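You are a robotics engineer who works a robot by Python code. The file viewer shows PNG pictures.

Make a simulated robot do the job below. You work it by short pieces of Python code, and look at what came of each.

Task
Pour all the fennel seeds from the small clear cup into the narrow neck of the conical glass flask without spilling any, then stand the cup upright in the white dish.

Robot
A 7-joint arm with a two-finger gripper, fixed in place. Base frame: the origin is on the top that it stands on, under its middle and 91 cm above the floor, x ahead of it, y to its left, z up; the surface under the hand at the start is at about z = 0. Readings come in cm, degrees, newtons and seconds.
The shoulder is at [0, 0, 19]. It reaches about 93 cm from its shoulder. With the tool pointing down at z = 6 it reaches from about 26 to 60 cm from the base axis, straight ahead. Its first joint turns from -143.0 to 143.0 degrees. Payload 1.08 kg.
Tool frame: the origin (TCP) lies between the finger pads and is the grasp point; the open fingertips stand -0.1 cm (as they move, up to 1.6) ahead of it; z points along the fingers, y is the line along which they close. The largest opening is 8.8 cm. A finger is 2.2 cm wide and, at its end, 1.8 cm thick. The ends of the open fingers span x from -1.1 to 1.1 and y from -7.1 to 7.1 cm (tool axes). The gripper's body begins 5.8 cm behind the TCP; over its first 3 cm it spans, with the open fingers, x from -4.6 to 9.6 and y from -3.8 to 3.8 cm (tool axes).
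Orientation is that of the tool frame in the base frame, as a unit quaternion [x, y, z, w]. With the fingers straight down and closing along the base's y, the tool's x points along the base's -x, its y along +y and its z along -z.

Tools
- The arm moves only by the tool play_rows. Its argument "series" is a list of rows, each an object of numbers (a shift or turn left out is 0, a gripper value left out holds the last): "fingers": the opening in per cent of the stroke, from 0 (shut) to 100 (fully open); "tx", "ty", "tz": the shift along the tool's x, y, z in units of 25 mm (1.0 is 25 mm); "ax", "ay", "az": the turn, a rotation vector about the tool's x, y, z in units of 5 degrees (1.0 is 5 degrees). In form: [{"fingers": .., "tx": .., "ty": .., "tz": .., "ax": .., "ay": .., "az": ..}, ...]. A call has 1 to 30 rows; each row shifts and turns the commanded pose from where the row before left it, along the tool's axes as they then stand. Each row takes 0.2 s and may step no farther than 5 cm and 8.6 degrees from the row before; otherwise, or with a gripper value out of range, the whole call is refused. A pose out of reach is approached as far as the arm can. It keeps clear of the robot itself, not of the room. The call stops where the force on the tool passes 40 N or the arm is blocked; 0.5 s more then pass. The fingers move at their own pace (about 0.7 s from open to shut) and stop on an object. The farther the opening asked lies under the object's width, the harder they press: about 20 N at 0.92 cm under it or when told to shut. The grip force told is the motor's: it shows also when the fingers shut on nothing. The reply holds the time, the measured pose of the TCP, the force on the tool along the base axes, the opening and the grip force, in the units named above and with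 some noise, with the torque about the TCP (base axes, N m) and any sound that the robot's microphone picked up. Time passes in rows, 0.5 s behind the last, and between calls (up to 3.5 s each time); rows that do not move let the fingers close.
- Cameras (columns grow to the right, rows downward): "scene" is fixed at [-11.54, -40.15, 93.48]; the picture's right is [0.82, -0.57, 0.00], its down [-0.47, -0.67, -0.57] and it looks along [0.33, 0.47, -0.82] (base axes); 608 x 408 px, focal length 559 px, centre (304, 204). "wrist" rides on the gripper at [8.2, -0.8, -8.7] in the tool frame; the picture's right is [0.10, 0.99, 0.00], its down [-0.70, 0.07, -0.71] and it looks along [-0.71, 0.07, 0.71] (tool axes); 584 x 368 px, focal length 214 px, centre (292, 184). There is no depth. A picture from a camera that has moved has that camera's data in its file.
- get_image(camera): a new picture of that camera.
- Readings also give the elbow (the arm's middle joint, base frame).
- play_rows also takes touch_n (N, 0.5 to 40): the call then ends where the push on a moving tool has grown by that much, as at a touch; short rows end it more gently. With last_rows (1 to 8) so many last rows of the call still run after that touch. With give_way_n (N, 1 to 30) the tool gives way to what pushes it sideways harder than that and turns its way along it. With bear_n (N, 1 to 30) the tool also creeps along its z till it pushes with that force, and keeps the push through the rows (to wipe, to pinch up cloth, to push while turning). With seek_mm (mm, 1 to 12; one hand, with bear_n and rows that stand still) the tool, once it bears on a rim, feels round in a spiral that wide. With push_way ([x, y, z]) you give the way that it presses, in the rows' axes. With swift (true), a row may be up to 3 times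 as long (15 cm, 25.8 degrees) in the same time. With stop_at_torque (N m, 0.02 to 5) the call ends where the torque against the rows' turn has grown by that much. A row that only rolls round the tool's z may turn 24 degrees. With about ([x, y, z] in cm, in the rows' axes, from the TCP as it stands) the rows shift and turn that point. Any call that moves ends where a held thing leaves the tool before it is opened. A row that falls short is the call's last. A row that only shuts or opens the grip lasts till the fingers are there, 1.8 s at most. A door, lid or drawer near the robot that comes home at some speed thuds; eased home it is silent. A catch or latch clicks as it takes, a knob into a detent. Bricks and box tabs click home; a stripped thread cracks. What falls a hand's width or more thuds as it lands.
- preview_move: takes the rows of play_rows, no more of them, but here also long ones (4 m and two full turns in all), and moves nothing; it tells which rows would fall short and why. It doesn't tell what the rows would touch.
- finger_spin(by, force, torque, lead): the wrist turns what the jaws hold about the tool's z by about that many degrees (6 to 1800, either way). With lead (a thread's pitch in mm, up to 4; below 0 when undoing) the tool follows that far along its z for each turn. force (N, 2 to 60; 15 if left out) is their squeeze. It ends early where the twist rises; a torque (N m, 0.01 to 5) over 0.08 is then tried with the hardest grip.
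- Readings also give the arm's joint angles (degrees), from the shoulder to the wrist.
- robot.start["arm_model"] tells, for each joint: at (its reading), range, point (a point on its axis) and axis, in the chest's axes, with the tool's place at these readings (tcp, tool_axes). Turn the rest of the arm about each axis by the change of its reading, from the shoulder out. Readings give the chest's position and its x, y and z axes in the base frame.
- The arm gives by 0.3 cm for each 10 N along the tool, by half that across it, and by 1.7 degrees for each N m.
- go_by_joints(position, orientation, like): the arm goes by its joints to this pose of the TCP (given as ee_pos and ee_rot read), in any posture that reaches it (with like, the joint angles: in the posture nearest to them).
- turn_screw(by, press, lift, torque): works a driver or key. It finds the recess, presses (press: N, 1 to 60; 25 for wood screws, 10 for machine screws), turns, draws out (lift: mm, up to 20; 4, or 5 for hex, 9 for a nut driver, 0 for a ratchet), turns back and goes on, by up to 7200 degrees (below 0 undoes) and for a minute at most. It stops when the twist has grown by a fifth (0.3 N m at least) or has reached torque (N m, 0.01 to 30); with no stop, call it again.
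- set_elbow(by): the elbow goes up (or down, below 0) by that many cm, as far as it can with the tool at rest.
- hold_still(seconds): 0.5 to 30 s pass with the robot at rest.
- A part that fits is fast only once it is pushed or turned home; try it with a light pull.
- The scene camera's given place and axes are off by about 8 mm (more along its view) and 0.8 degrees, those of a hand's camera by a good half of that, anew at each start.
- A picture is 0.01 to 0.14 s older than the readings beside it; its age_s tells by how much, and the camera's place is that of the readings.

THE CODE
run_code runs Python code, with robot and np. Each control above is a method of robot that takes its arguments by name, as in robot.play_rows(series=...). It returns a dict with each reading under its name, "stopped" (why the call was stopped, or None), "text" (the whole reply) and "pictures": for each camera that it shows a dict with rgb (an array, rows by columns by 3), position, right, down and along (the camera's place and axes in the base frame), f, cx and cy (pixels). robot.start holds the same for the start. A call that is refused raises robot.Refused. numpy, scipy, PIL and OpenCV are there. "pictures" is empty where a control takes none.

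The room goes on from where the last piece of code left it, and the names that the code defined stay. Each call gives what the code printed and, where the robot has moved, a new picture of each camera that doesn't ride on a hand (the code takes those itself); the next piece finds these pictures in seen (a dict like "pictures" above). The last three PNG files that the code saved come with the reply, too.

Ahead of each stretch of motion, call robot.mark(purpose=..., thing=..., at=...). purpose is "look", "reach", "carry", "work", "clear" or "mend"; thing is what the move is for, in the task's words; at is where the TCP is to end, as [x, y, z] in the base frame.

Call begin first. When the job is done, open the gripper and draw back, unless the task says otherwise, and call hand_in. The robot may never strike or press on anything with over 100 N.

Request:
begin()

```text
The code runs in /workdir/runs/start0.
t: 0.0
ee_pos: [38.06, -8.73, 42.24]
ee_rot: [0.0, 1.0, 0.0, -0.001]
contact_force: [-1.0, -0.7, 0.3]
wrist_torque: [0.0, 0.0, 0.0]
width: 8.78
gripper_force: 0.0
joint angles: [10.0, 6.4, 1.8, 15.3, -3.4, 33.1, -11.7]
elbow: [19.54, -4.65, 65.04]
chest position: [-0.02, 0.08, 27.56]
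chest axes: [[1.0, 0.0, 0.0], [0.0, 1.0, 0.0], [0.0, 0.0, 1.0]]
at 0 s; pictures: scene
```

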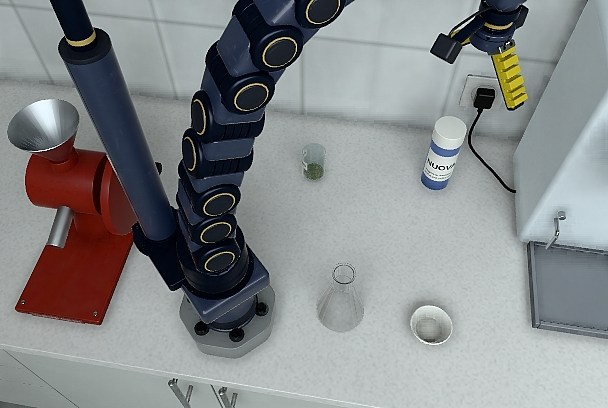

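```python
from PIL import Image
import json
print({k:(v if k!='pictures' else list(v)) for k,v in robot.start.items()})
s=robot.get_image(camera="scene"); w=robot.get_image(camera="wrist")
print(s['text']); print(w['text'])
S=s['pictures']['scene']; W=w['pictures']['wrist']
for P in (S,W): print({k:v for k,v in P.items() if k!='rgb'})
def save(P,name,box=None,z=2):
    im=Image.fromarray(np.asarray(P['rgb']).astype(np.uint8))
    if box: im=im.crop(box)
    im=im.resize((int(im.width*z),int(im.height*z)),Image.BICUBIC); im.save(name)
save(S,'s.png',z=2.5); save(W,'w.png',z=2.5); save(S,'s2.png',(280,120,480,360),5)
```

```text
{'stopped': None, 'text': 't: 0.0\nee_pos: [38.06, -8.73, 42.24]\nee_rot: [0.0, 1.0, 0.0, -0.001]\ncontact_force: [-1.0, -0.7, 0.3]\nwrist_torque: [0.0, 0.0, 0.0]\nwidth: 8.78\ngripper_force: 0.0\njoint angles: [10.0, 6.4, 1.8, 15.3, -3.4, 33.1, -11.7]\nelbow: [19.54, -4.65, 65.04]\nchest position: [-0.02, 0.08, 27.56]\nchest axes: [[1.0, 0.0, 0.0], [0.0, 1.0, 0.0], [0.0, 0.0, 1.0]]', 't': 0.0, 'ee_pos': [38.06, -8.73, 42.24], 'ee_rot': [0.0, 1.0, 0.0, -0.001], 'contact_force': [-1.0, -0.7, 0.3], 'wrist_torque': [0.0, 0.0, 0.0], 'width': 8.78, 'gripper_force': 0.0, 'joint angles': [10.0, 6.4, 1.8, 15.3, -3.4, 33.1, -11.7], 'elbow': [19.54, -4.65, 65.04], 'chest position': [-0.02, 0.08, 27.56], 'chest axes': [[1.0, 0.0, 0.0], [0.0, 1.0, 0.0], [0.0, 0.0, 1.0]], 'pictures': ['scene', 'wrist'], 'arm_model': {'at': [10.02, 6.44, 1.77, 15.34, -3.39, 33.1, -11.75], 'range': [[-141.0, 141.0], [-24.0, 37.0], [-36.0, 36.0], [-17.0, 37.0], [-164.0, 164.0], [-39.0, 39.0], [-172.0, 172.0]], 'point': [[0.0, 0.0, -8.5], [1.85, -0.33, 11.04], [5.47, -1.14, 21.62], [19.45, -4.85, 37.43], [24.87, -5.98, 38.33], [38.07, -8.72, 32.24], [38.07, -8.72, 26.24]], 'axis':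 [[0.0, 0.0, -1.0], [0.5222, 2.9542, 0.0], [1.8587, -0.3285, -0.6614], [0.7754, 3.9172, 0.2334], [0.9662, -0.2009, 0.1614], [0.6107, 2.9372, 0.0], [-0.0004, 0.0001, -1.0]], 'slides': [False, False, False, False, False, False, False], 'tcp': [38.06, -8.72, 14.75], 'tool_axes': [[-1.0, -0.0001, 0.0004], [-0.0001, 1.0, 0.0001], [-0.0004, 0.0001, -1.0]]}}
taken
taken
{'position': array([-11.54, -40.15,  93.48]), 'right': array([ 0.8213, -0.5705,  0.    ]), 'down': array([-0.468 , -0.6737, -0.572 ]), 'along': array([ 0.3263,  0.4698, -0.8203]), 'f': 559.3, 'cx': 304.0, 'cy': 204.0, 'age_s': 0.038}
{'position': array([29.94, -9.53, 50.84]), 'right': array([-1.027e-01,  9.947e-01, -8.000e-04]), 'down': array([0.7012, 0.073 , 0.7092]), 'along': array([ 0.7055,  0.0722, -0.705 ]), 'f': 213.6, 'cx': 292.0, 'cy': 184.0, 'age_s': 0.023}
at 0 s; pictures: s.png, w.png, s2.png
```

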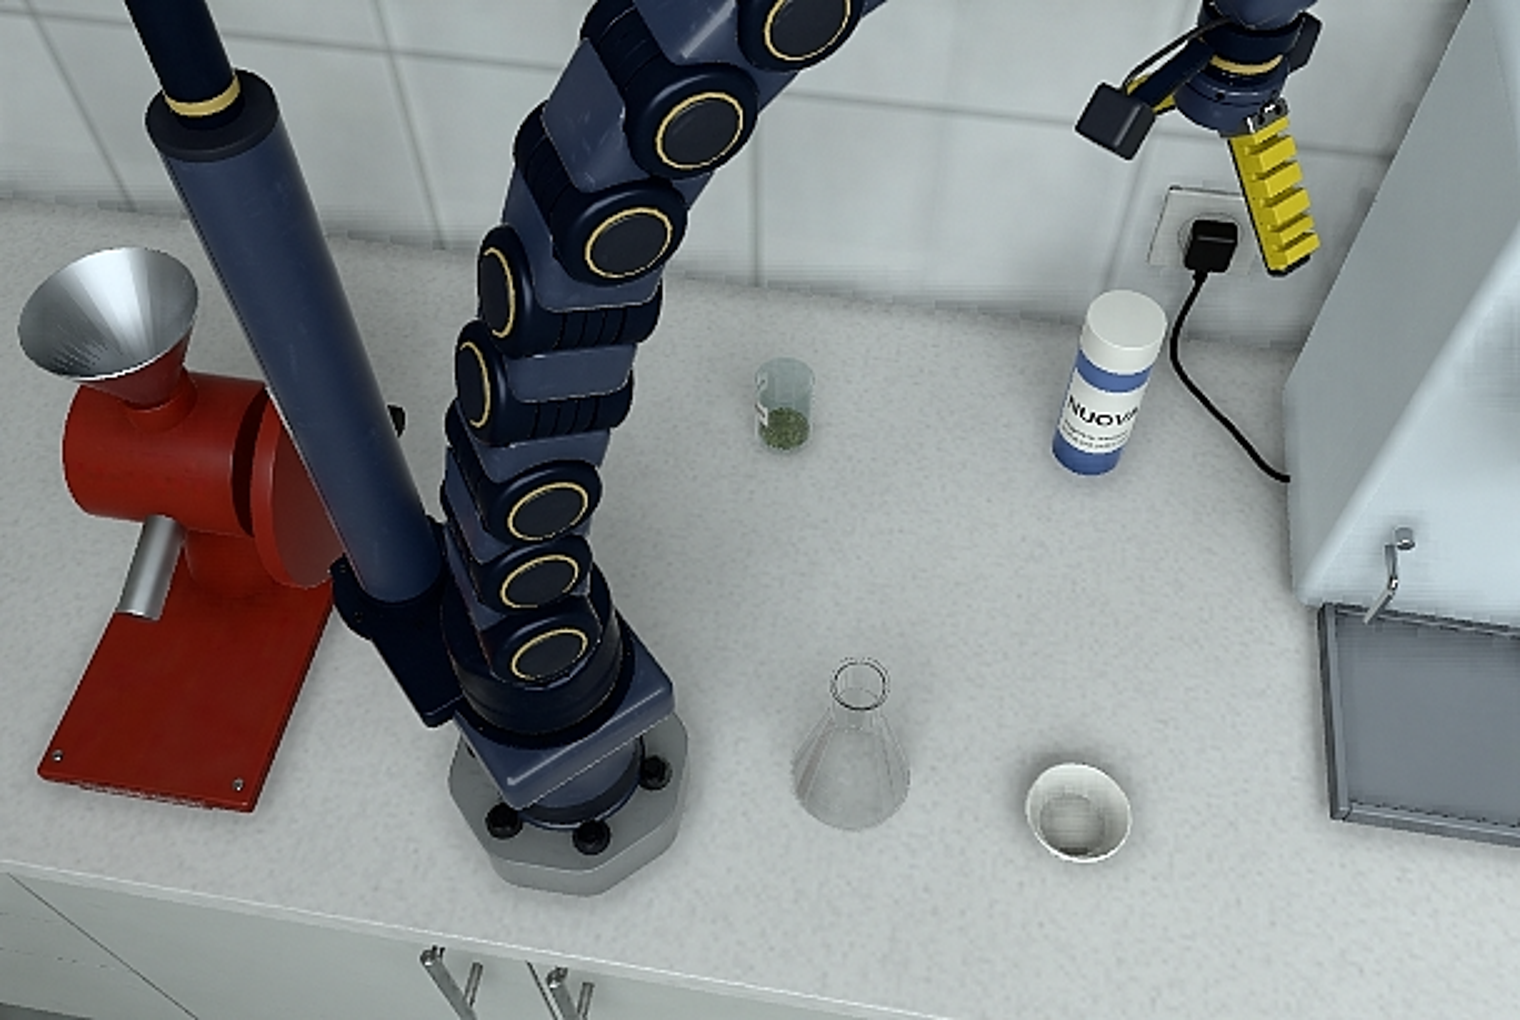

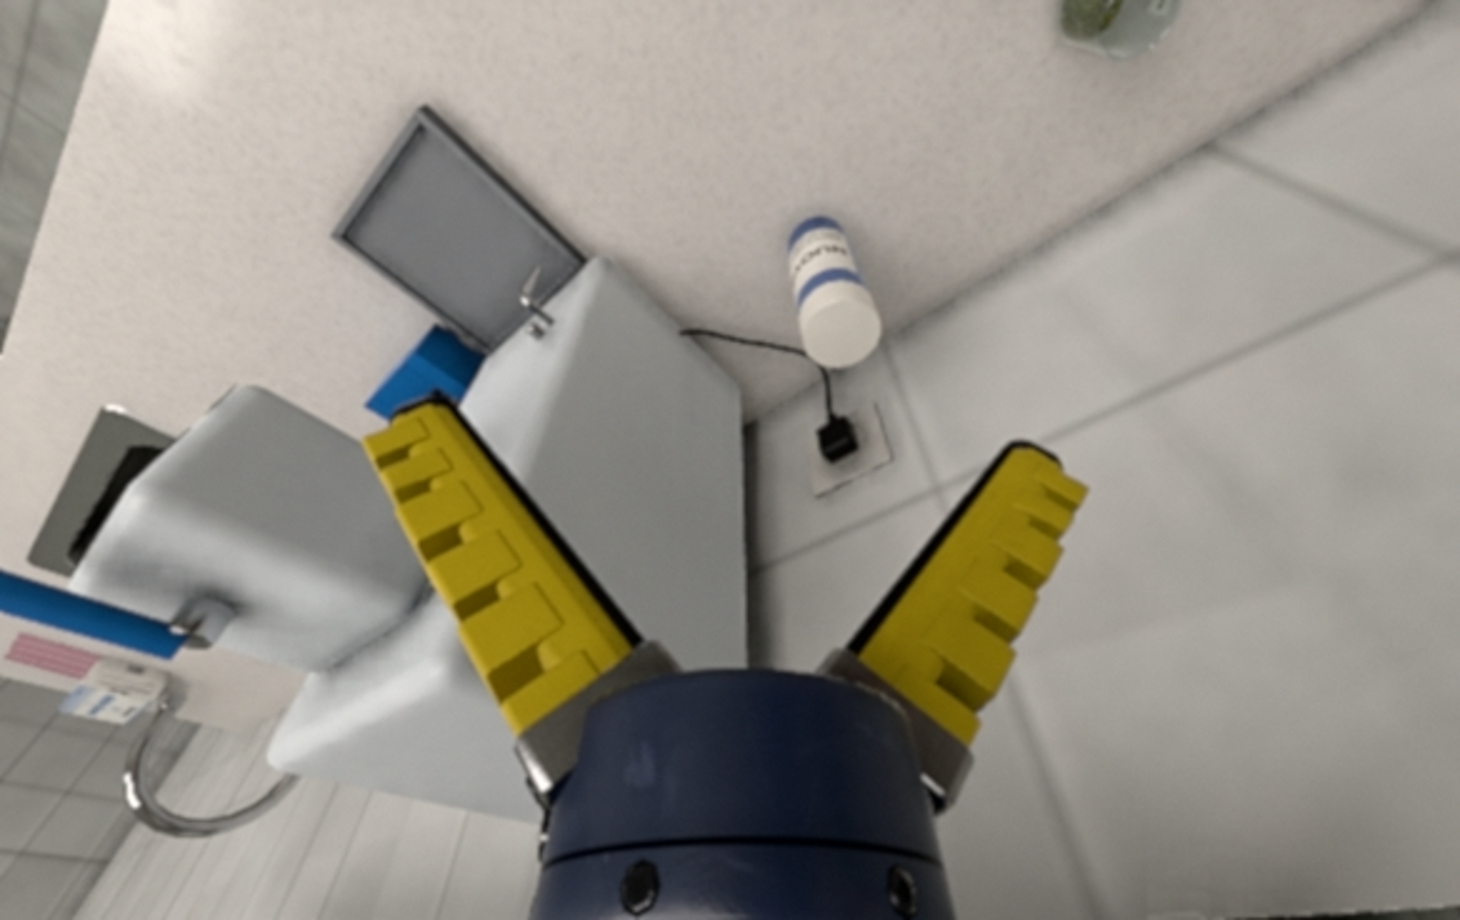

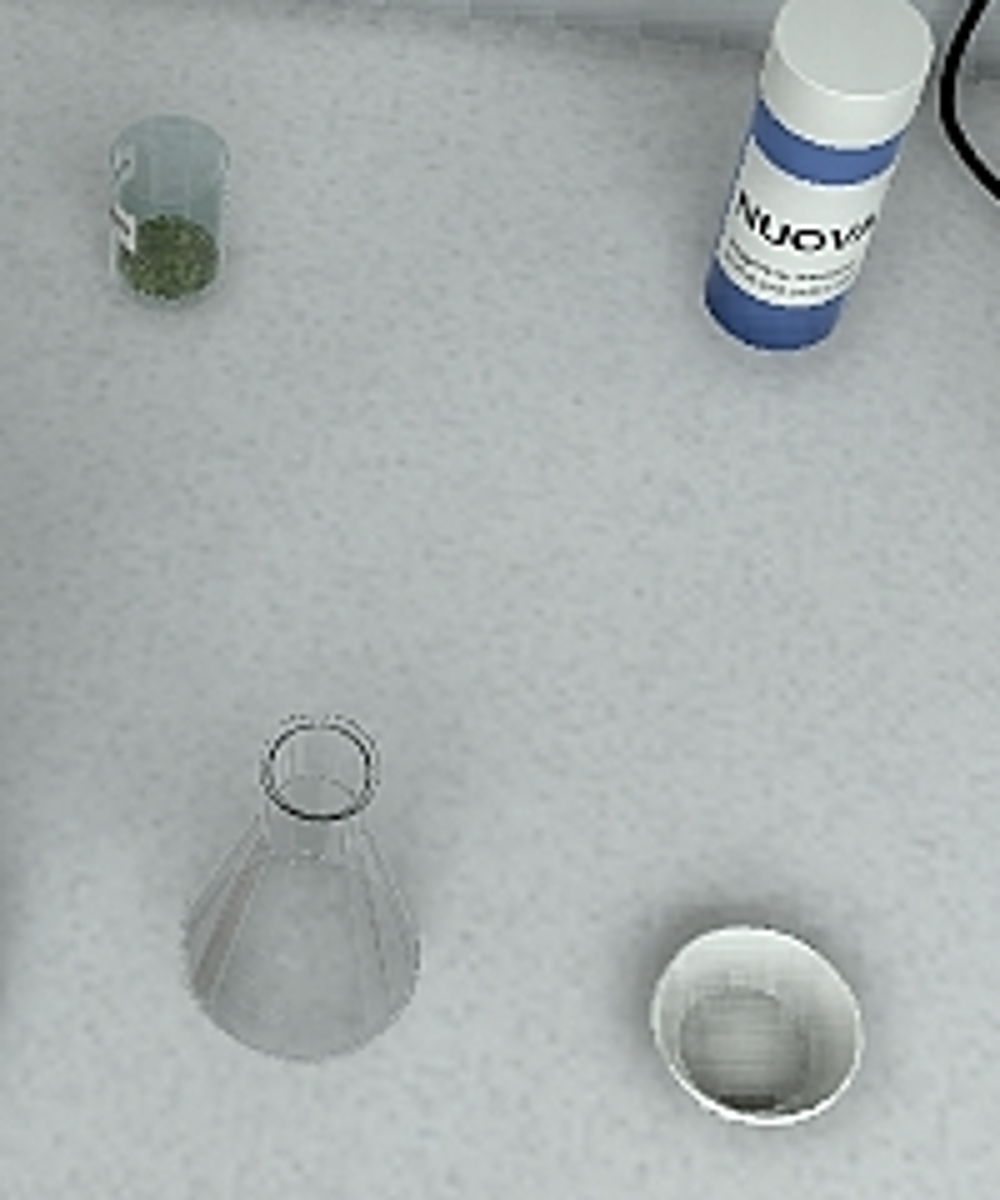

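```python
def grab(cam,n=8):
    acc=None
    for i in range(n):
        r=robot.get_image(camera=cam); P=r['pictures'][cam]
        a=np.asarray(P['rgb']).astype(float); acc=a if acc is None else acc+a
    P=dict(P); P['rgb']=acc/n; return P
def ray(P,u,v):
    d=np.array(P['along'])+np.array(P['right'])*(u-P['cx'])/P['f']+np.array(P['down'])*(v-P['cy'])/P['f']
    return np.array(P['position'],float),d
def hit(P,u,v,z=0):
    o,d=ray(P,u,v); return o+d*(z-o[2])/d[2]
def proj(P,X):
    X=np.asarray(X,float)-np.array(P['position']); zz=X@np.array(P['along'])
    return np.stack([P['cx']+P['f']*(X@np.array(P['right']))/zz,P['cy']+P['f']*(X@np.array(P['down']))/zz],-1)
S0=grab('scene',16); W0=grab('wrist',8)
print(robot.get_image(camera='scene').keys())
save(S0,'a.png',(290,135,340,190),18); save(S0,'b.png',(305,255,375,340),12); save(S0,'c.png',(400,295,465,355),14)
for n,uv in dict(cup=(313.5,171.5),flask=(340.5,309.5),dish=(429,329),bottle=(435,179),wall1=(300,114),wall2=(500,140),wall0=(0,80),edge1=(0,344),edge2=(380,407),mach=(520,240),mach2=(514,158),tray=(534,330),base=(226,320)).items():
    print(n,hit(S0,*uv).round(1))
```

```text
dict_keys(['stopped', 'text', 'taken', 'pictures'])
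cup [32.1 19.1  0. ]
flask [17.8 -9.4  0. ]
dish [ 28.4 -21.2   0. ]
bottle [51.9  2.9  0. ]
wall1 [39.3 34.6  0. ]
wall2 [71.1  2.8  0. ]
wall0 [-13.7  85.1   0. ]
edge1 [-34.6  19.2   0. ]
edge2 [ 12.8 -26.7   0. ]
mach [ 55.4 -17.7   0. ]
mach2 [69.8 -2.6 -0. ]
tray [ 43.5 -31.9   0. ]
base [-0.1  0.6  0. ]
at 0 s; pictures: a.png, b.png, c.png
```

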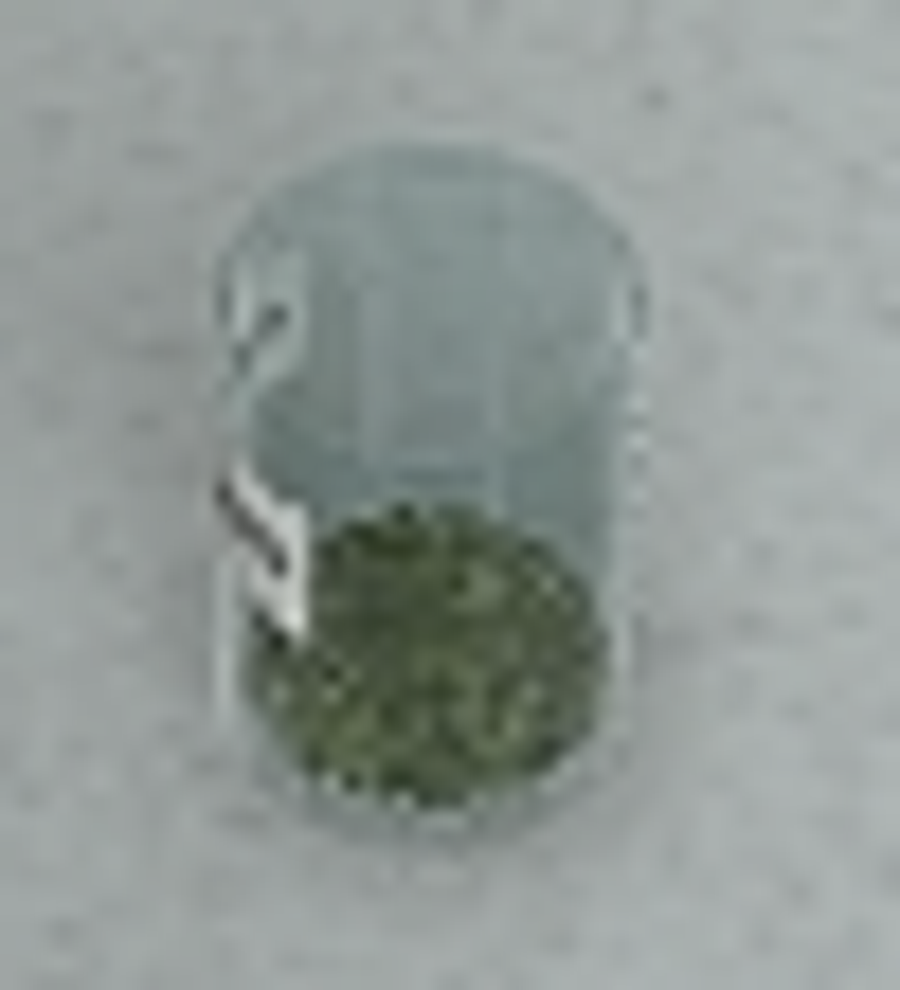

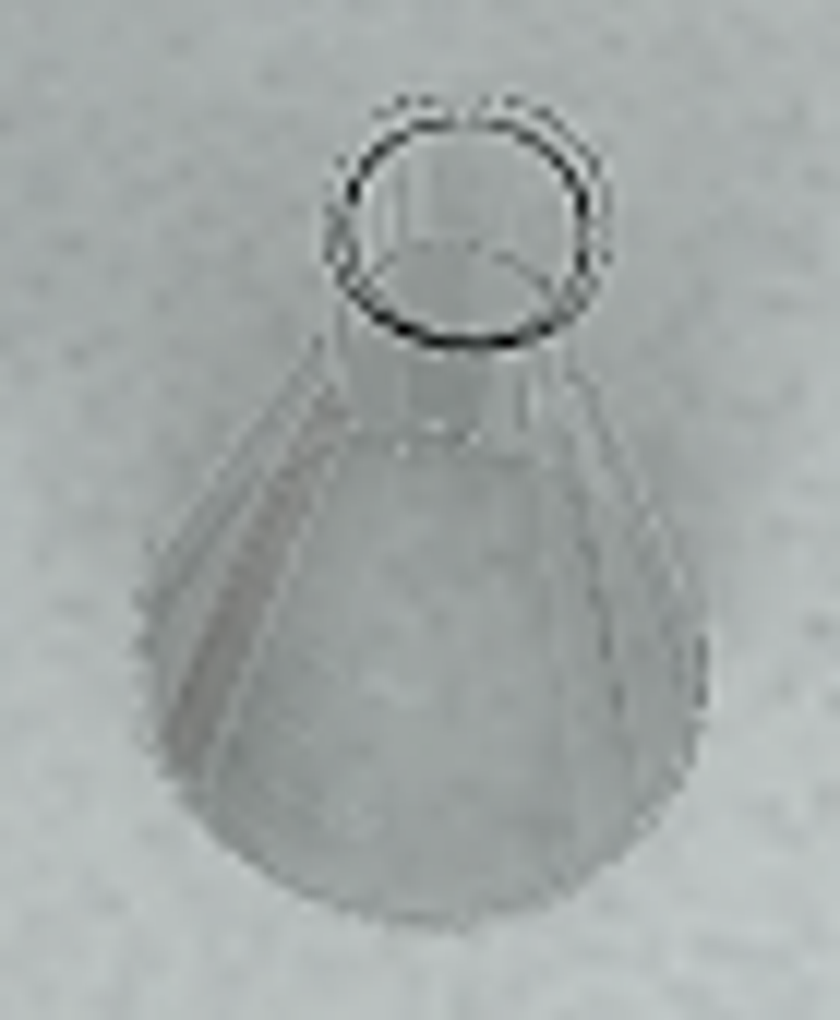

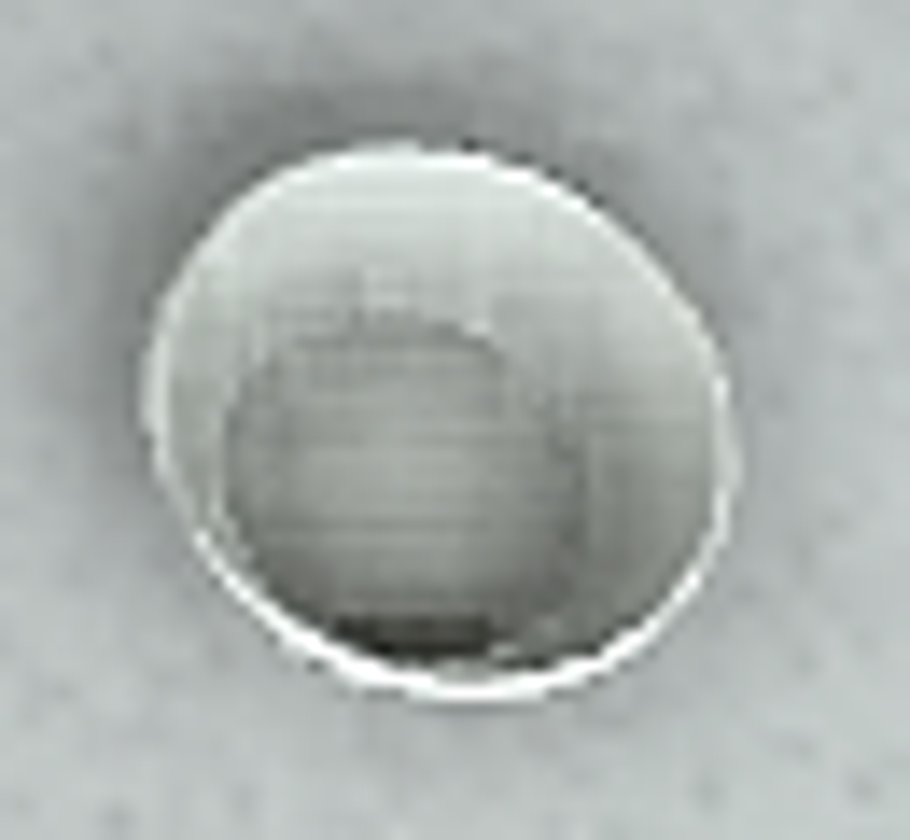

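```python
from scipy.spatial.transform import Rotation as Rot, Slerp
from scipy.optimize import least_squares
def Rx(a): return Rot.from_euler('x',a,degrees=True).as_matrix()
def Ry(a): return Rot.from_euler('y',a,degrees=True).as_matrix()
def Rz(a): return Rot.from_euler('z',a,degrees=True).as_matrix()
def fk(q,pts=False):
    R=Rz(-q[0]); p=np.array([0,0,27.5]); L=5.6; P=[p]
    M=Ry(q[1])
    for i in range(3): R=R@M; p=p+R[:,2]*L; P.append(p)
    M=Rx(q[2])
    for i in range(2): R=R@M; p=p+R[:,2]*L; P.append(p)
    M=Ry(q[3])
    for i in range(4): R=R@M; p=p+R[:,2]*L; P.append(p)
    R=R@Rz(q[4]); p=p+R[:,2]*5.37; P.append(p)
    M=Ry(q[5])
    for i in range(3): R=R@M; p=p+R[:,2]*(L if i<2 else 6.0); P.append(p)
    R=R@Rz(q[6]); p=p+R[:,2]*11.5; P.append(p)
    return (p,R,np.array(P)) if pts else (p,R)
q0=np.array(robot.start['arm_model']['at']); rng=np.array(robot.start['arm_model']['range'])
p,R,PP=fk(q0,True); print(p.round(2),R.round(3)); print((PP-[0,0,27.5]).round(2))
def axisfit(P,ub,ut,zb=0):
    b=hit(P,*ub,zb)
    f=lambda h: proj(P,[b[0],b[1],h[0]])-ut
    r=least_squares(f,[5]); return b,r.x,r.fun
def dia(P,X,px): return px*((np.array(X)-P['position'])@P['along'])/P['f']
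b,h,e=axisfit(S0,(290+425/18,135+683/18),np.array((290+432/18,135+312/18))); print('cup',b,h,e,dia(S0,b,410/18),dia(S0,[b[0],b[1],h[0]],430/18))
b,h,e=axisfit(S0,(305+424/12,255+663/12),np.array((305+468/12,255+223/12)),0.5); print('flask',b,h,e,dia(S0,b,570/12),dia(S0,[b[0],b[1],h[0]],284/12),dia(S0,[b[0],b[1],h[0]],228/12))
b,h,e=axisfit(S0,(400+402/14,295+490/14),np.array((400+441/14,295+424/14)),0.4); print('dish',b,h,e,dia(S0,b,360/14),dia(S0,[b[0],b[1],h[0]],590/14))
```

```text
[38.04 -8.71 42.19] [[-1.    -0.    -0.001]
 [-0.     1.     0.   ]
 [ 0.001  0.    -1.   ]]
[[ 0.    0.    0.  ]
 [ 0.62 -0.11  5.56]
 [ 1.85 -0.33 11.02]
 [ 3.67 -0.65 16.31]
 [ 5.47 -1.14 21.59]
 [ 7.23 -1.8  26.87]
 [10.3  -2.69 31.46]
 [14.47 -3.72 35.05]
 [19.44 -4.85 37.38]
 [24.85 -5.97 38.28]
 [30.04 -7.05 39.15]
 [35.05 -8.09 36.89]
 [38.05 -8.71 32.19]
 [38.04 -8.71 26.19]
 [38.04 -8.71 14.69]]
cup [31.89603317 18.81642035  0.        ] [6.74388382] [0.06352511 0.00144743] 4.8283043110581305 4.827547563705328
flask [17.56097288 -9.64687184  0.5       ] [14.42085765] [0.98710351 0.12631694] 8.501040184701695 3.752401477106173 3.012491326690871
dish [ 28.07887243 -21.43751564   0.4       ] [2.59577113] [-0.48098511 -0.22716312] 4.50895550586388 7.253958613863976
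at 0 s; pictures: none, as the robot has not moved
```

```python
import math,time
def _ry(a):
    c,s=math.cos(math.radians(a)),math.sin(math.radians(a)); return np.array([[c,0,s],[0,1,0],[-s,0,c]])
def _rx(a):
    c,s=math.cos(math.radians(a)),math.sin(math.radians(a)); return np.array([[1,0,0],[0,c,-s],[0,s,c]])
def _rz(a):
    c,s=math.cos(math.radians(a)),math.sin(math.radians(a)); return np.array([[c,-s,0],[s,c,0],[0,0,1]])
Rx,Ry,Rz=_rx,_ry,_rz
def toolR(psi,al):
    c,s=np.cos(np.radians(psi)),np.sin(np.radians(psi)); ca,sa=np.cos(np.radians(al)),np.sin(np.radians(al))
    z=np.array([ca*c,ca*s,-sa]); x=np.array([sa*c,sa*s,ca]); return np.stack([x,np.cross(z,x),z],1)
mult=np.array([1,3,2,4,1,3,1.]); mid=rng.mean(1); half=(rng[:,1]-rng[:,0])/2
def rv(R): return Rot.from_matrix(R).as_rotvec()
def ik(p,R,qs,wq=0.002,wm=0.05):
    def f(q):
        pp,RR=fk(q); return np.r_[pp-p,20*rv(RR@R.T),wq*(q-qs)*mult,wm*((q-mid)/half)**3]
    r=least_squares(f,np.clip(qs,rng[:,0]+.01,rng[:,1]-.01),bounds=(rng[:,0],rng[:,1]),max_nfev=40,x_scale=1/mult)
    return r.x,np.linalg.norm(r.fun[:6])
def margin(q): return np.min(np.minimum(q-rng[:,0],rng[:,1]-q)*mult)
def follow(p0,R0,p1,R1,q,n=6):
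    d=rv(R1@R0.T); e=0
    for t in np.linspace(0,1,n+1)[1:]:
        q,er=ik(p0+(p1-p0)*t,Rot.from_rotvec(d*t).as_matrix()@R0,q)
    return q,er
CUP=np.array([31.9,18.8,0]); FL=np.array([17.6,-9.7,14.4]); DISH=np.array([28.1,-21.4,0.4])
ps,Rs=fk(q0)
np.set_printoptions(suppress=True,linewidth=160)
t0=time.time()
for nm,T in (('cup',CUP+[0,0,4]),('dish',DISH+[0,0,4])):
  for al in (15,30,45):
    for psi in range(30,271,30):
        q,e=follow(ps,Rs,T,toolR(psi,al),q0)
        print(nm,al,psi,q.round(0),round(e,2),round(margin(q)),fk(q,True)[2][-3].round(0))
print(time.time()-t0)
```

```text
cup 15 30 [-17.  33.  35.  37.  98.  31. -59.] 0.72 0 [17. 10.  8.]
cup 15 60 [ -7.  28.  34.  33.  78.  18. -39.] 0.0 4 [23.  4.  9.]
cup 15 90 [-8. 27. 20. 26. 60. 22. -3.] 0.0 31 [32.  2.  9.]
cup 15 120 [-7. 29.  8. 18. 48. 29. 17.] 0.0 25 [40.  4.  9.]
cup 15 150 [-8. 33.  1.  9. 38. 38. 27.] 0.0 3 [47. 10.  9.]
cup 15 180 [-10.  32.  -5.   7.  24.  39.  20.] 3.95 0 [46. 17. 11.]
cup 15 210 [-30.  31.  -0.   8.   0.  39.   0.] 5.87 0 [42. 25. 12.]
cup 15 240 [-51.  32.   4.   7. -23.  39. -20.] 4.07 0 [37. 32. 11.]
cup 15 270 [-46.  33.  -6.   8. -36.  39. -26.] 0.0 0 [32. 36.  9.]
cup 30 30 [-16.  29.  32.  37. 119.  27. -55.] 3.63 0 [21. 10.  9.]
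cup 30 60 [ -2.  24.  24.  36. 112.  17. -52.] 0.0 5 [24.  6. 13.]
cup 30 90 [-10.  23.  22.  29.  59.  14.  -0.] 0.0 28 [32.  4. 13.]
cup 30 120 [-9. 25.  8. 22. 44. 23. 18.] 0.0 36 [39.  6. 13.]
cup 30 150 [-11.  28.   2.  14.  32.  31.  24.] 0.0 23 [45. 11. 13.]
cup 30 180 [-15.  32.  -3.   6.  19.  39.  20.] 0.02 0 [47. 19. 13.]
cup 30 210 [-30.  31.  -0.   7.   0.  39.   0.] 1.6 0 [44. 26. 14.]
cup 30 240 [-46.  32.   3.   6. -19.  39. -19.] 0.12 0 [39. 32. 13.]
cup 30 270 [-38.  28. -10.  13. -26.  32. -22.] 0.0 20 [32. 34. 13.]
cup 45 30 [-22.  20.  17.  37. 164.  21. -34.] 2.96 0 [24. 13. 15.]
cup 45 60 [ -9.  19.   7.  36. 139.  18. -31.] 0.0 3 [26.  8. 16.]
cup 45 90 [-15.  20.  24.  30.  57.   7.   7.] 0.0 24 [32.  6. 16.]
cup 45 120 [-12.  22.   7.  24.  43.  17.  22.] 0.0 46 [38.  8. 16.]
cup 45 150 [-13.  24.   1.  18.  29.  24.  23.] 0.0 38 [43. 13. 16.]
cup 45 180 [-18.  27.  -2.  13.  16.  30.  16.] 0.0 26 [44. 19. 16.]
cup 45 210 [-25.  28.  -4.  11.   3.  33.   2.] 0.0 19 [43. 25. 16.]
cup 45 240 [-31.  27.  -7.  13.  -9.  31. -13.] 0.0 25 [38. 30. 16.]
cup 45 270 [-36.  24. -11.  17. -19.  25. -24.] 0.0 38 [32. 31. 16.]
dish 15 30 [53. 26. 26. 24. 43. 23.  6.] 0.0 20 [ 13. -30.   9.]
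dish 15 60 [48. 29. 17. 16. 36. 32. 18.] 0.0 21 [ 20. -36.   9.]
dish 15 90 [59. 32.  1.  9. 33. 39. 25.] 0.01 0 [ 28. -38.   9.]
dish 15 120 [53. 31. -3.  9. 17. 39. 14.] 3.84 0 [ 34. -34.  11.]
dish 15 150 [32. 31.  1.  9. -6. 39. -5.] 4.78 0 [ 40. -27.  12.]
dish 15 180 [ 12.  32.   6.   8. -27.  39. -23.] 2.18 0 [ 43. -20.  10.]
dish 15 210 [ 14.  30.  -3.  13. -38.  35. -22.] 0.0 13 [ 43. -13.   9.]
dish 15 240 [ 13.  27. -11.  21. -48.  27. -11.] 0.0 29 [37. -7.  9.]
dish 15 270 [ 12.  26. -24.  29. -59.  19.  11.] 0.0 23 [28. -4.  9.]
dish 30 30 [55. 23. 26. 27. 38. 15. 12.] 0.0 20 [ 15. -29.  13.]
dish 30 60 [47. 25. 18. 20. 28. 25. 21.] 0.0 36 [ 21. -35.  13.]
dish 30 90 [43. 28. 11. 13. 21. 33. 19.] 0.0 18 [ 28. -37.  13.]
dish 30 120 [39. 31.  5.  8. 11. 39. 10.] 0.0 0 [ 36. -35.  13.]
dish 30 150 [33. 31.  1.  7. -5. 39. -5.] 0.53 0 [ 41. -29.  13.]
dish 30 180 [ 22.  29.   1.  10. -21.  36. -18.] 0.0 10 [ 43. -21.  13.]
dish 30 210 [ 17.  26.  -4.  17. -33.  28. -21.] 0.0 32 [ 41. -14.  13.]
dish 30 240 [ 15.  24. -12.  24. -45.  20. -14.] 0.0 40 [36. -8. 13.]
dish 30 270 [ 13.  23. -28.  31. -61.  11.  11.] 0.0 17 [28. -6. 13.]
dish 45 30 [54. 20. 25. 30. 35.  8. 21.] 0.0 23 [ 17. -28.  17.]
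dish 45 60 [48. 22. 16. 23. 23. 18. 27.] 0.0 40 [ 22. -32.  17.]
dish 45 90 [41. 24. 11. 18. 14. 25. 21.] 0.0 39 [ 28. -34.  17.]
dish 45 120 [36. 26.  7. 14.  5. 30.  9.] 0.0 27 [ 34. -32.  17.]
dish 45 150 [29. 26.  4. 13. -7. 31. -5.] 0.0 24 [ 39. -28.  17.]
dish 45 180 [ 24.  25.   1.  16. -19.  28. -16.] 0.0 34 [ 40. -21.  17.]
dish 45 210 [ 19.  23.  -3.  21. -31.  22. -22.] 0.0 42 [ 39. -15.  17.]
dish 45 240 [ 18.  21. -11.  27. -45.  14. -18.] 0.0 40 [ 34. -11.  17.]
dish 45 270 [ 19.  19. -35.  33. -43.   1.  -7.] 0.0 2 [28. -9. 17.]
3.7875871658325195
at 0 s; pictures: none, as the robot has not moved
```

```python
def pourpose(psi,al,beta,th,lip,up=3.0,r=2.4):
    pd=np.array([np.cos(np.radians(psi+beta)),np.sin(np.radians(psi+beta)),0]); ax=np.cross([0,0,1],pd)
    Q=Rot.from_rotvec(ax*np.radians(th)).as_matrix()
    return lip-Q@(pd*r+np.array([0,0,up])),Q@toolR(psi,al)
qc,e=follow(ps,Rs,CUP+[0,0,4],toolR(110,25),q0)
pl=CUP+[0,0,15]; ql,e=follow(CUP+[0,0,4],toolR(110,25),pl,toolR(110,25),qc,3)
t0=time.time()
for al in (25,):
  for beta in (-90,-60,-30,0,30,60,90):
    for psi in range(-30,271,30):
        p1,R1=pourpose(psi,al,beta,30,FL+[0,0,3])
        q,e=follow(pl,toolR(110,25),p1,R1,ql,8); es=[e]; qs=[q]
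        if e>0.5: continue
        for th in range(45,141,15):
            q,e=ik(*pourpose(psi,al,beta,th,FL),q); es.append(e); qs.append(q)
        if max(es)<0.3:
            qs=np.array(qs); print(al,beta,psi,'marg',[round(margin(x)) for x in qs],qs[0].round(),qs[-1].round(),'path',np.abs(np.diff(qs,axis=0)*mult).sum(0).round())
print(time.time()-t0)
```

```text
25 -90 60 marg [16, 23, 28, 30, 23, 16, 11, 7] [74. 16.  3. 33. 27. 22. 36.] [ 72.  26.  -2.  25.  33.  37. 133.] path [ 5. 28. 13. 32.  6. 45. 97.]
25 -90 210 marg [32, 33, 33, 34, 33, 26, 18, 10] [ -0.  17.  -9.  29. -23.  24.  17.] [  3.  25. -21.  25. -13.  36. 122.] path [  8.  24.  25.  18.  10.  38. 105.]
25 -90 240 marg [11, 12, 11, 11, 13, 16, 17, 17] [-18.  16. -14.  34. -28.  17.  20.] [-18.  26. -28.  30.  -9.  28. 125.] path [ 16.  28.  27.  18.  19.  39. 104.]
25 -60 60 marg [12, 16, 22, 29, 30, 19, 9, 0] [71. 13.  0. 34. 29. 20. 37.] [ 51.  23.  -9.  21.  19.  39. 145.] path [ 20.  31.  32.  52.  14.  58. 108.]
25 -60 120 marg [36, 40, 39, 37, 31, 23, 14, 4] [41. 15. -0. 27.  2. 27. 33.] [ 23.  22. -16.  22.  -1.  38. 129.] path [18. 23. 32. 24.  5. 43. 96.]
25 -60 150 marg [35, 40, 36, 34, 33, 34, 30, 21] [27. 16. -2. 26. -8. 27. 25.] [  7.  21. -22.  26.  -3.  32. 122.] path [20. 21. 41. 22.  6. 36. 97.]
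25 -60 180 marg [38, 31, 24, 19, 15, 14, 16, 17] [ 13.  15.  -5.  28. -15.  25.  17.] [-17.  20. -28.  32.   1.  23. 118.] path [ 30.  23.  46.  30.  16.  39. 101.]
25 -30 60 marg [6, 5, 8, 13, 22, 27, 25, 13] [69.  9. -0. 35. 33. 16. 30.] [ 31.  18. -23.  23.  13.  35. 139.] path [ 38.  34.  48.  53.  29.  67. 110.]
25 -30 90 marg [23, 18, 15, 15, 17, 23, 20, 18] [55. 11. -0. 31. 16. 20. 31.] [ 12.  17. -27.  27.  10.  29. 129.] path [43. 32. 53. 36. 20. 53. 98.]
25 -30 120 marg [34, 25, 17, 10, 7, 6, 9, 12] [41. 13. -0. 28.  4. 23. 25.] [-14.  16. -30.  33.  14.  21. 119.] path [55. 36. 59. 39. 17. 51. 95.]
25 30 180 marg [35, 25, 17, 10, 5, 4, 7, 9] [ 16.  13.   4.  28. -10.  23. -20.] [  74.   16.   31.   33.  -17.   20. -117.] path [58. 37. 55. 41. 20. 51. 96.]
25 30 210 marg [25, 19, 15, 15, 17, 22, 18, 17] [  3.  12.   1.  31. -17.  21. -29.] [  48.   17.   28.   27.  -10.   29. -128.] path [44. 32. 53. 35. 20. 52. 98.]
25 30 240 marg [8, 6, 8, 13, 21, 30, 27, 14] [-10.  10.  -2.  35. -25.  16. -35.] [  29.   18.   22.   23.  -11.   34. -139.] path [ 39.  33.  50.  51.  25.  68. 105.]
25 60 120 marg [37, 31, 24, 18, 14, 12, 14, 11] [ 43.  15.  10.  28.   7.  24. -11.] [  76.   20.   30.   32.   -6.   23. -115.] path [ 34.  23.  40.  32.  16.  39. 103.]
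25 60 150 marg [36, 40, 36, 34, 29, 24, 21, 20] [ 28.  16.   8.  26.  -1.  27. -19.] [  50.   20.   26.   26.   -0.   32. -120.] path [ 23.  21.  35.  22.   9.  36. 101.]
25 60 180 marg [35, 41, 40, 36, 30, 23, 14, 4] [ 14.  15.   6.  26.  -9.  27. -28.] [  33.   22.   19.   22.   -1.   38. -128.] path [ 19.  23.  30.  24.   9.  42. 100.]
25 60 240 marg [13, 17, 23, 30, 30, 19, 9, 0] [-12.  13.  -2.  34. -25.  20. -39.] [  10.   23.    7.   21.  -16.   39. -145.] path [ 22.  30.  35.  51.  13.  58. 106.]
25 90 60 marg [9, 10, 9, 9, 11, 14, 16, 16] [ 77.  16.  14.  35.  29.  16. -21.] [  77.   26.   28.   31.    8.   27. -125.] path [ 16.  28.  27.  18.  21.  39. 104.]
25 90 90 marg [31, 32, 32, 28, 25, 24, 19, 11] [ 57.  17.  14.  29.  16.  23. -13.] [  55.   25.   23.   25.   11.   35. -121.] path [  8.  24.  23.  18.   6.  39. 109.]
25 90 240 marg [17, 24, 29, 29, 22, 15, 10, 6] [-15.  16.  -4.  33. -25.  22. -37.] [ -13.   26.    1.   25.  -32.   37. -134.] path [ 5. 28. 13. 31.  8. 45. 97.]
13.071332216262817
at 0 s; pictures: none, as the robot has not moved
```

```python
def rows_from(poses,p,R,fing=None):
    rows=[]
    for i,(p1,R1) in enumerate(poses):
        t=R.T@(np.asarray(p1)-p)/2.5; a=np.degrees(rv(R.T@R1))/5
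        r=dict(tx=float(t[0]),ty=float(t[1]),tz=float(t[2]),ax=float(a[0]),ay=float(a[1]),az=float(a[2]))
        if fing is not None and fing[i] is not None: r['fingers']=float(fing[i])
        rows.append(r); p,R=np.asarray(p1),R1
    return rows
for al,beta,psi in ((25,-45,100),(25,-45,110),(25,-45,120),(25,-50,120),(25,-50,130),(25,-55,140),(20,-45,110),(20,-50,120),(30,-45,120)):
    p1,R1=pourpose(psi,al,beta,0,FL+[0,0,8])
    q,e=follow(pl,toolR(110,25),p1,R1,ql,8); qs=[q]
    for th in range(45,151,15):
        q,e=ik(*pourpose(psi,al,beta,th,FL),q); qs.append(q)
    print(al,beta,psi,[round(margin(x)) for x in qs],qs[-3].round())
al,beta,psi=25,-45,115
Rg=toolR(110,al); pg=CUP+[0,0,3.8]
poses=[(pg-10*Rg[:,2],Rg),(pg,Rg),(pg+[0,0,12],Rg),pourpose(psi,al,beta,20,FL+[0,0,8])]+[pourpose(psi,al,beta,th,FL+[0,0,h]) for th,h in ((60,2),(75,1),(90,.5),(105,0),(120,0),(135,0),(145,0),(100,3),(50,6))]+[(DISH+[0,0,18],toolR(70,al)),(DISH+[0,0,3.8],toolR(70,al))]
r=robot.preview_move(series=rows_from(poses,ps,Rs)); print(r)
```

```text
25 -45 100 [30, 28, 27, 29, 32, 34, 25, 14, 1] [ 22.  17. -21.  25.   8.  31. 116.]
25 -45 110 [25, 31, 28, 28, 30, 33, 28, 19, 7] [ 16.  16. -22.  27.   7.  29. 113.]
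25 -45 120 [21, 32, 28, 26, 27, 30, 26, 24, 13] [ 10.  16. -23.  28.   6.  27. 110.]
25 -50 120 [21, 35, 32, 31, 33, 35, 29, 18, 6] [ 15.  17. -21.  26.   4.  29. 112.]
25 -50 130 [18, 36, 31, 29, 29, 32, 28, 24, 13] [  9.  17. -22.  28.   3.  27. 109.]
25 -55 140 [17, 38, 34, 32, 32, 34, 29, 23, 12] [  8.  18. -21.  27.   0.  28. 108.]
20 -45 110 [20, 34, 31, 30, 31, 34, 31, 22, 10] [ 17.  16. -20.  27.   7.  28. 111.]
20 -50 120 [16, 39, 35, 34, 34, 37, 30, 20, 9] [ 16.  16. -19.  27.   4.  29. 111.]
30 -45 120 [26, 28, 25, 24, 26, 28, 24, 22, 10] [  8.  17. -24.  28.   5.  27. 111.]
{'stopped': None, 'text': 'every row is in reach', 'every row is in reach': '', 'pictures': {}}
at 0 s; pictures: scene
```

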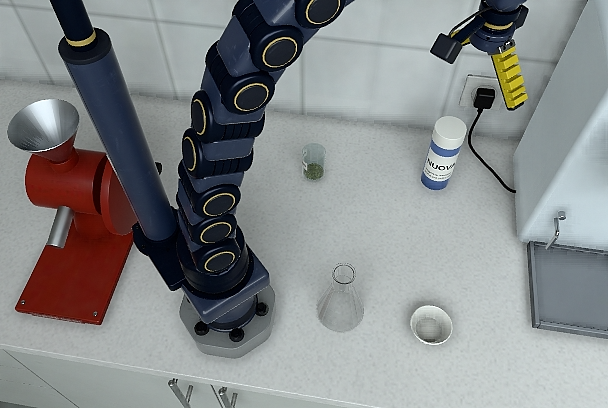

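```python
from PIL import ImageDraw
def circ(c,r,ax=(0,0,1),n=48):
    ax=np.array(ax,float); ax/=np.linalg.norm(ax); u=np.cross(ax,[1,0,0] if abs(ax[0])<.9 else [0,1,0]); u/=np.linalg.norm(u); v=np.cross(ax,u)
    t=np.linspace(0,2*np.pi,n,endpoint=False); return np.array(c)+r*(np.outer(np.cos(t),u)+np.outer(np.sin(t),v))
def over(P,name,sets=(),box=None,z=3,gain=1.0):
    a=np.asarray(P['rgb']).astype(float)
    if box is None: box=(0,0,a.shape[1],a.shape[0])
    a=a[box[1]:box[3],box[0]:box[2]]; m=a.mean(); a=np.clip((a-m)*gain+(m if gain==1 else 140),0,255)
    im=Image.fromarray(a.astype(np.uint8)); im=im.resize((int(im.width*z),int(im.height*z)),Image.BICUBIC); d=ImageDraw.Draw(im)
    cols=['red','blue','lime','magenta','orange','cyan']
    for i,X in enumerate(sets):
        for u,v in (np.atleast_2d(proj(P,X))-box[:2])*z: d.ellipse([u-1.5,v-1.5,u+1.5,v+1.5],fill=cols[i%6])
    im.save(name)
over(W0,'a.png',[circ(CUP,2.4),circ(CUP+[0,0,6.75],2.4)],(405,0,495,40),12)
over(S0,'b.png',[circ(CUP,2.4),circ(CUP+[0,0,6.75],2.4)],(290,135,340,190),14,2)
```

```text
at 0 s; pictures: a.png, b.png
```

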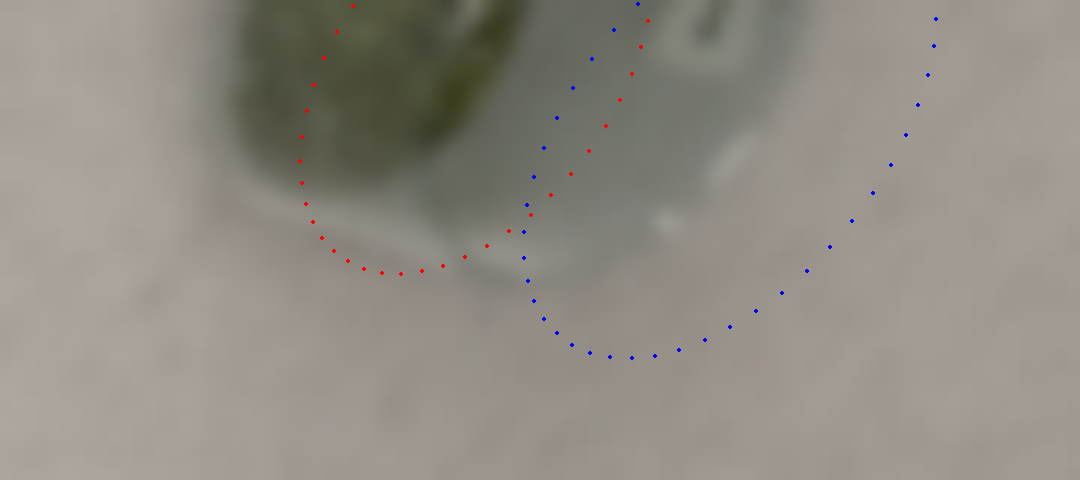

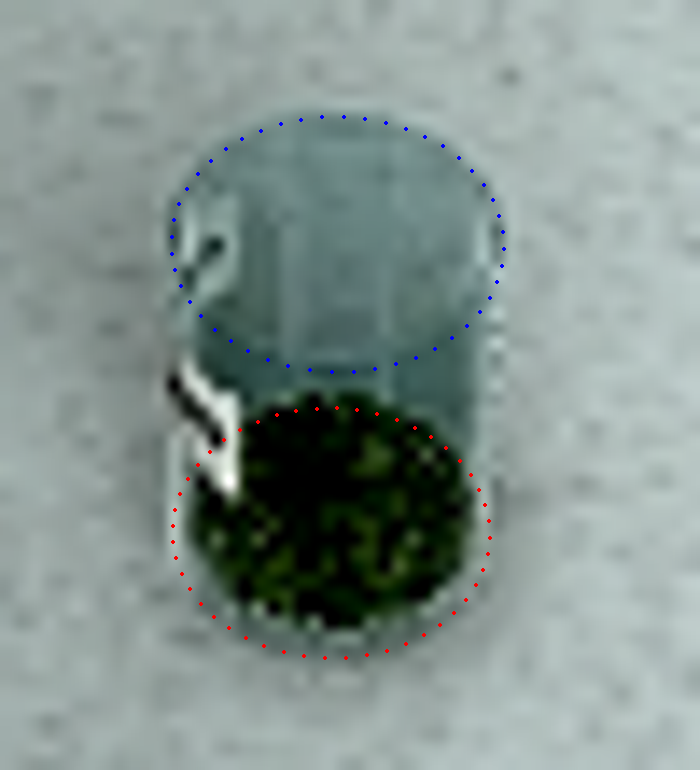

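```python
cur=[np.array([38.06,-8.72,42.25]),Rot.from_quat([0,1,0,0]).as_matrix()]
LOG=[]
def play(poses,fing=None,**kw):
    rows=rows_from(poses,cur[0],cur[1],fing)
    r=robot.play_rows(series=rows,**kw)
    cur[0],cur[1]=np.array(poses[-1][0],float),poses[-1][1]
    pm=np.array(r['ee_pos']); Rm=Rot.from_quat(r['ee_rot']).as_matrix()
    print(r['text'].replace('\n',' | ').split('| elbow')[0], '| stopped',r['stopped'],'| err',(pm-cur[0]).round(2),np.degrees(rv(Rm@cur[1].T)).round(2), [l for l in r['text'].split('\n') if 'sound' in l or 'hear' in l])
    LOG.append(r); return r
def ease(n): 
    t=np.linspace(0,1,n+1)[1:]; return t*t*(3-2*t)
def bez(pts,t):
    pts=[np.array(p,float) for p in pts]
    while len(pts)>1: pts=[a+(b-a)*t for a,b in zip(pts[:-1],pts[1:])]
    return pts[0]
def slerp(R0,R1,t): return Rot.from_rotvec(rv(R1@R0.T)*t).as_matrix()@R0
def path(ctrl,R1,n): return [(bez([cur[0]]+list(ctrl),t),slerp(cur[1],R1,t)) for t in ease(n)]
VIEWS=[dict(W=W0,S=S0,p=cur[0].copy(),R=cur[1].copy())]
def snap(n=6):
    r=LOG[-1]; V=dict(W=grab('wrist',n),S=grab('scene',n),p=np.array(r['ee_pos']),R=Rot.from_quat(r['ee_rot']).as_matrix(),pc=cur[0].copy(),Rc=cur[1].copy()); VIEWS.append(V); return V
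pg=np.array([31.5,18.2,3.8]); pre=pg-11*Rg[:,2]
poses=path([pre-8*Rg[:,2]+[0,0,4],pre],Rg,20)
print(robot.preview_move(series=rows_from(poses,*cur))['text'])
robot.mark(purpose="reach",thing="small clear cup",at=[float(x) for x in pg])
r=play(poses)
V=snap(); over(V['W'],'w.png',[circ(CUP,2.4),circ(CUP+[0,0,6.75],2.4),V['p']],z=2.5)
```

```text
every row is in reach
t: 4.4 | ee_pos: [34.99, 8.68, 8.37] | ee_rot: [0.484, 0.691, 0.308, -0.44] | contact_force: [0.5, 0.2, 0.2] | wrist_torque: [0.0, 0.06, -0.01] | width: 8.78 | gripper_force: 0.1 | joint angles: [-1.6, 23.7, 17.0, 20.1, 29.3, 26.8, 23.7]  | stopped None | err [ 0.08 -0.15 -0.08] [-0.04  0.   -0.01] []
at 4 s; pictures: scene, w.png
```

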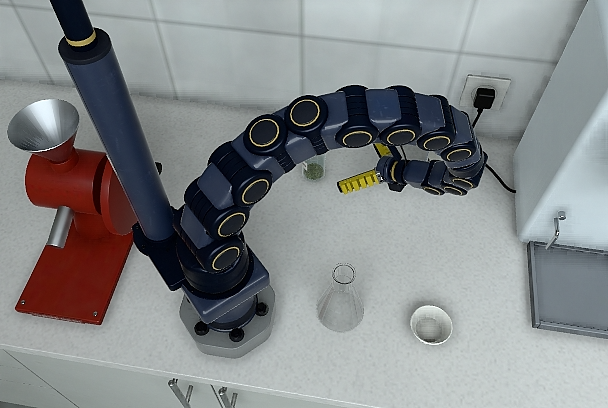

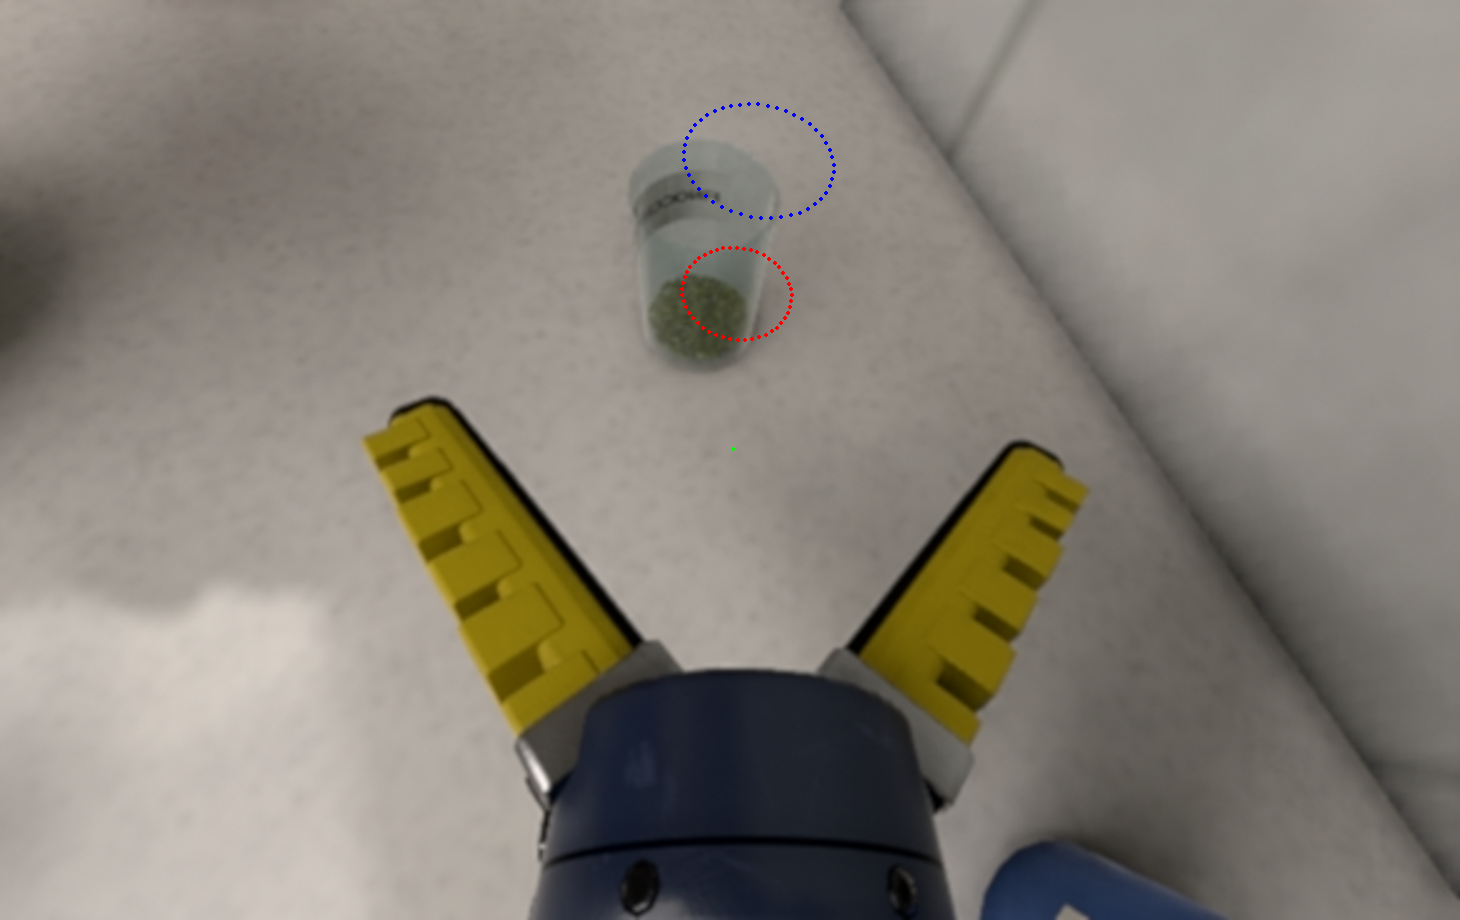

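```python
W1=V['W']; print({k:v for k,v in W1.items() if k!='rgb'})
over(W1,'a.png',[],(240,45,325,160),9,2.0)
over(V['S'],'b.png',[],(295,120,500,220),7)
print(fk(np.array(r['joint angles']),True)[2].round(1))
for Vv in VIEWS:
    Wv=Vv['W']; print(Vv['R'].T@(Wv['position']-Vv['p']), (Vv['R'].T@np.stack([Wv['right'],Wv['down'],Wv['along']],1)).T.round(4))
print(hit(W1,698/2.5,322/2.5,0), hit(W1,705/2.5,196/2.5,6.75))
```

```text
{'position': array([35.6 ,  4.36, 19.38]), 'right': array([0.9195, 0.3821, 0.0925]), 'down': array([ 0.3901, -0.8576, -0.3352]), 'along': array([-0.0488,  0.3443, -0.9376]), 'f': 213.6, 'cx': 292.0, 'cy': 184.0, 'age_s': 0.021}
[[  0.    0.   27.5]
 [  2.3   0.1  32.6]
 [  6.4   0.2  36.4]
 [ 11.7   0.3  38.2]
 [ 16.8  -1.2  40. ]
 [ 21.3  -4.2  41.5]
 [ 26.1  -7.   41.1]
 [ 30.7  -9.2  38.8]
 [ 34.5 -10.7  34.9]
 [ 37.  -11.1  30. ]
 [ 39.4 -11.6  25.2]
 [ 40.7  -9.8  20. ]
 [ 40.4  -6.1  15.8]
 [ 38.6  -1.   13.3]
 [ 35.    8.8   8.4]]
[ 8.12 -0.81 -8.59] [[ 0.1027  0.9947  0.0008]
 [-0.7012  0.073  -0.7092]
 [-0.7055  0.0722  0.705 ]]
[ 8.16904261 -0.90663985 -8.52639121] [[ 0.103   0.9947  0.0012]
 [-0.7012  0.0735 -0.7092]
 [-0.7055  0.0721  0.705 ]]
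[30.96805336 16.64685105  0.        ] [30.96746235 16.56987156  6.75      ]
at 4 s; pictures: a.png, b.png
```

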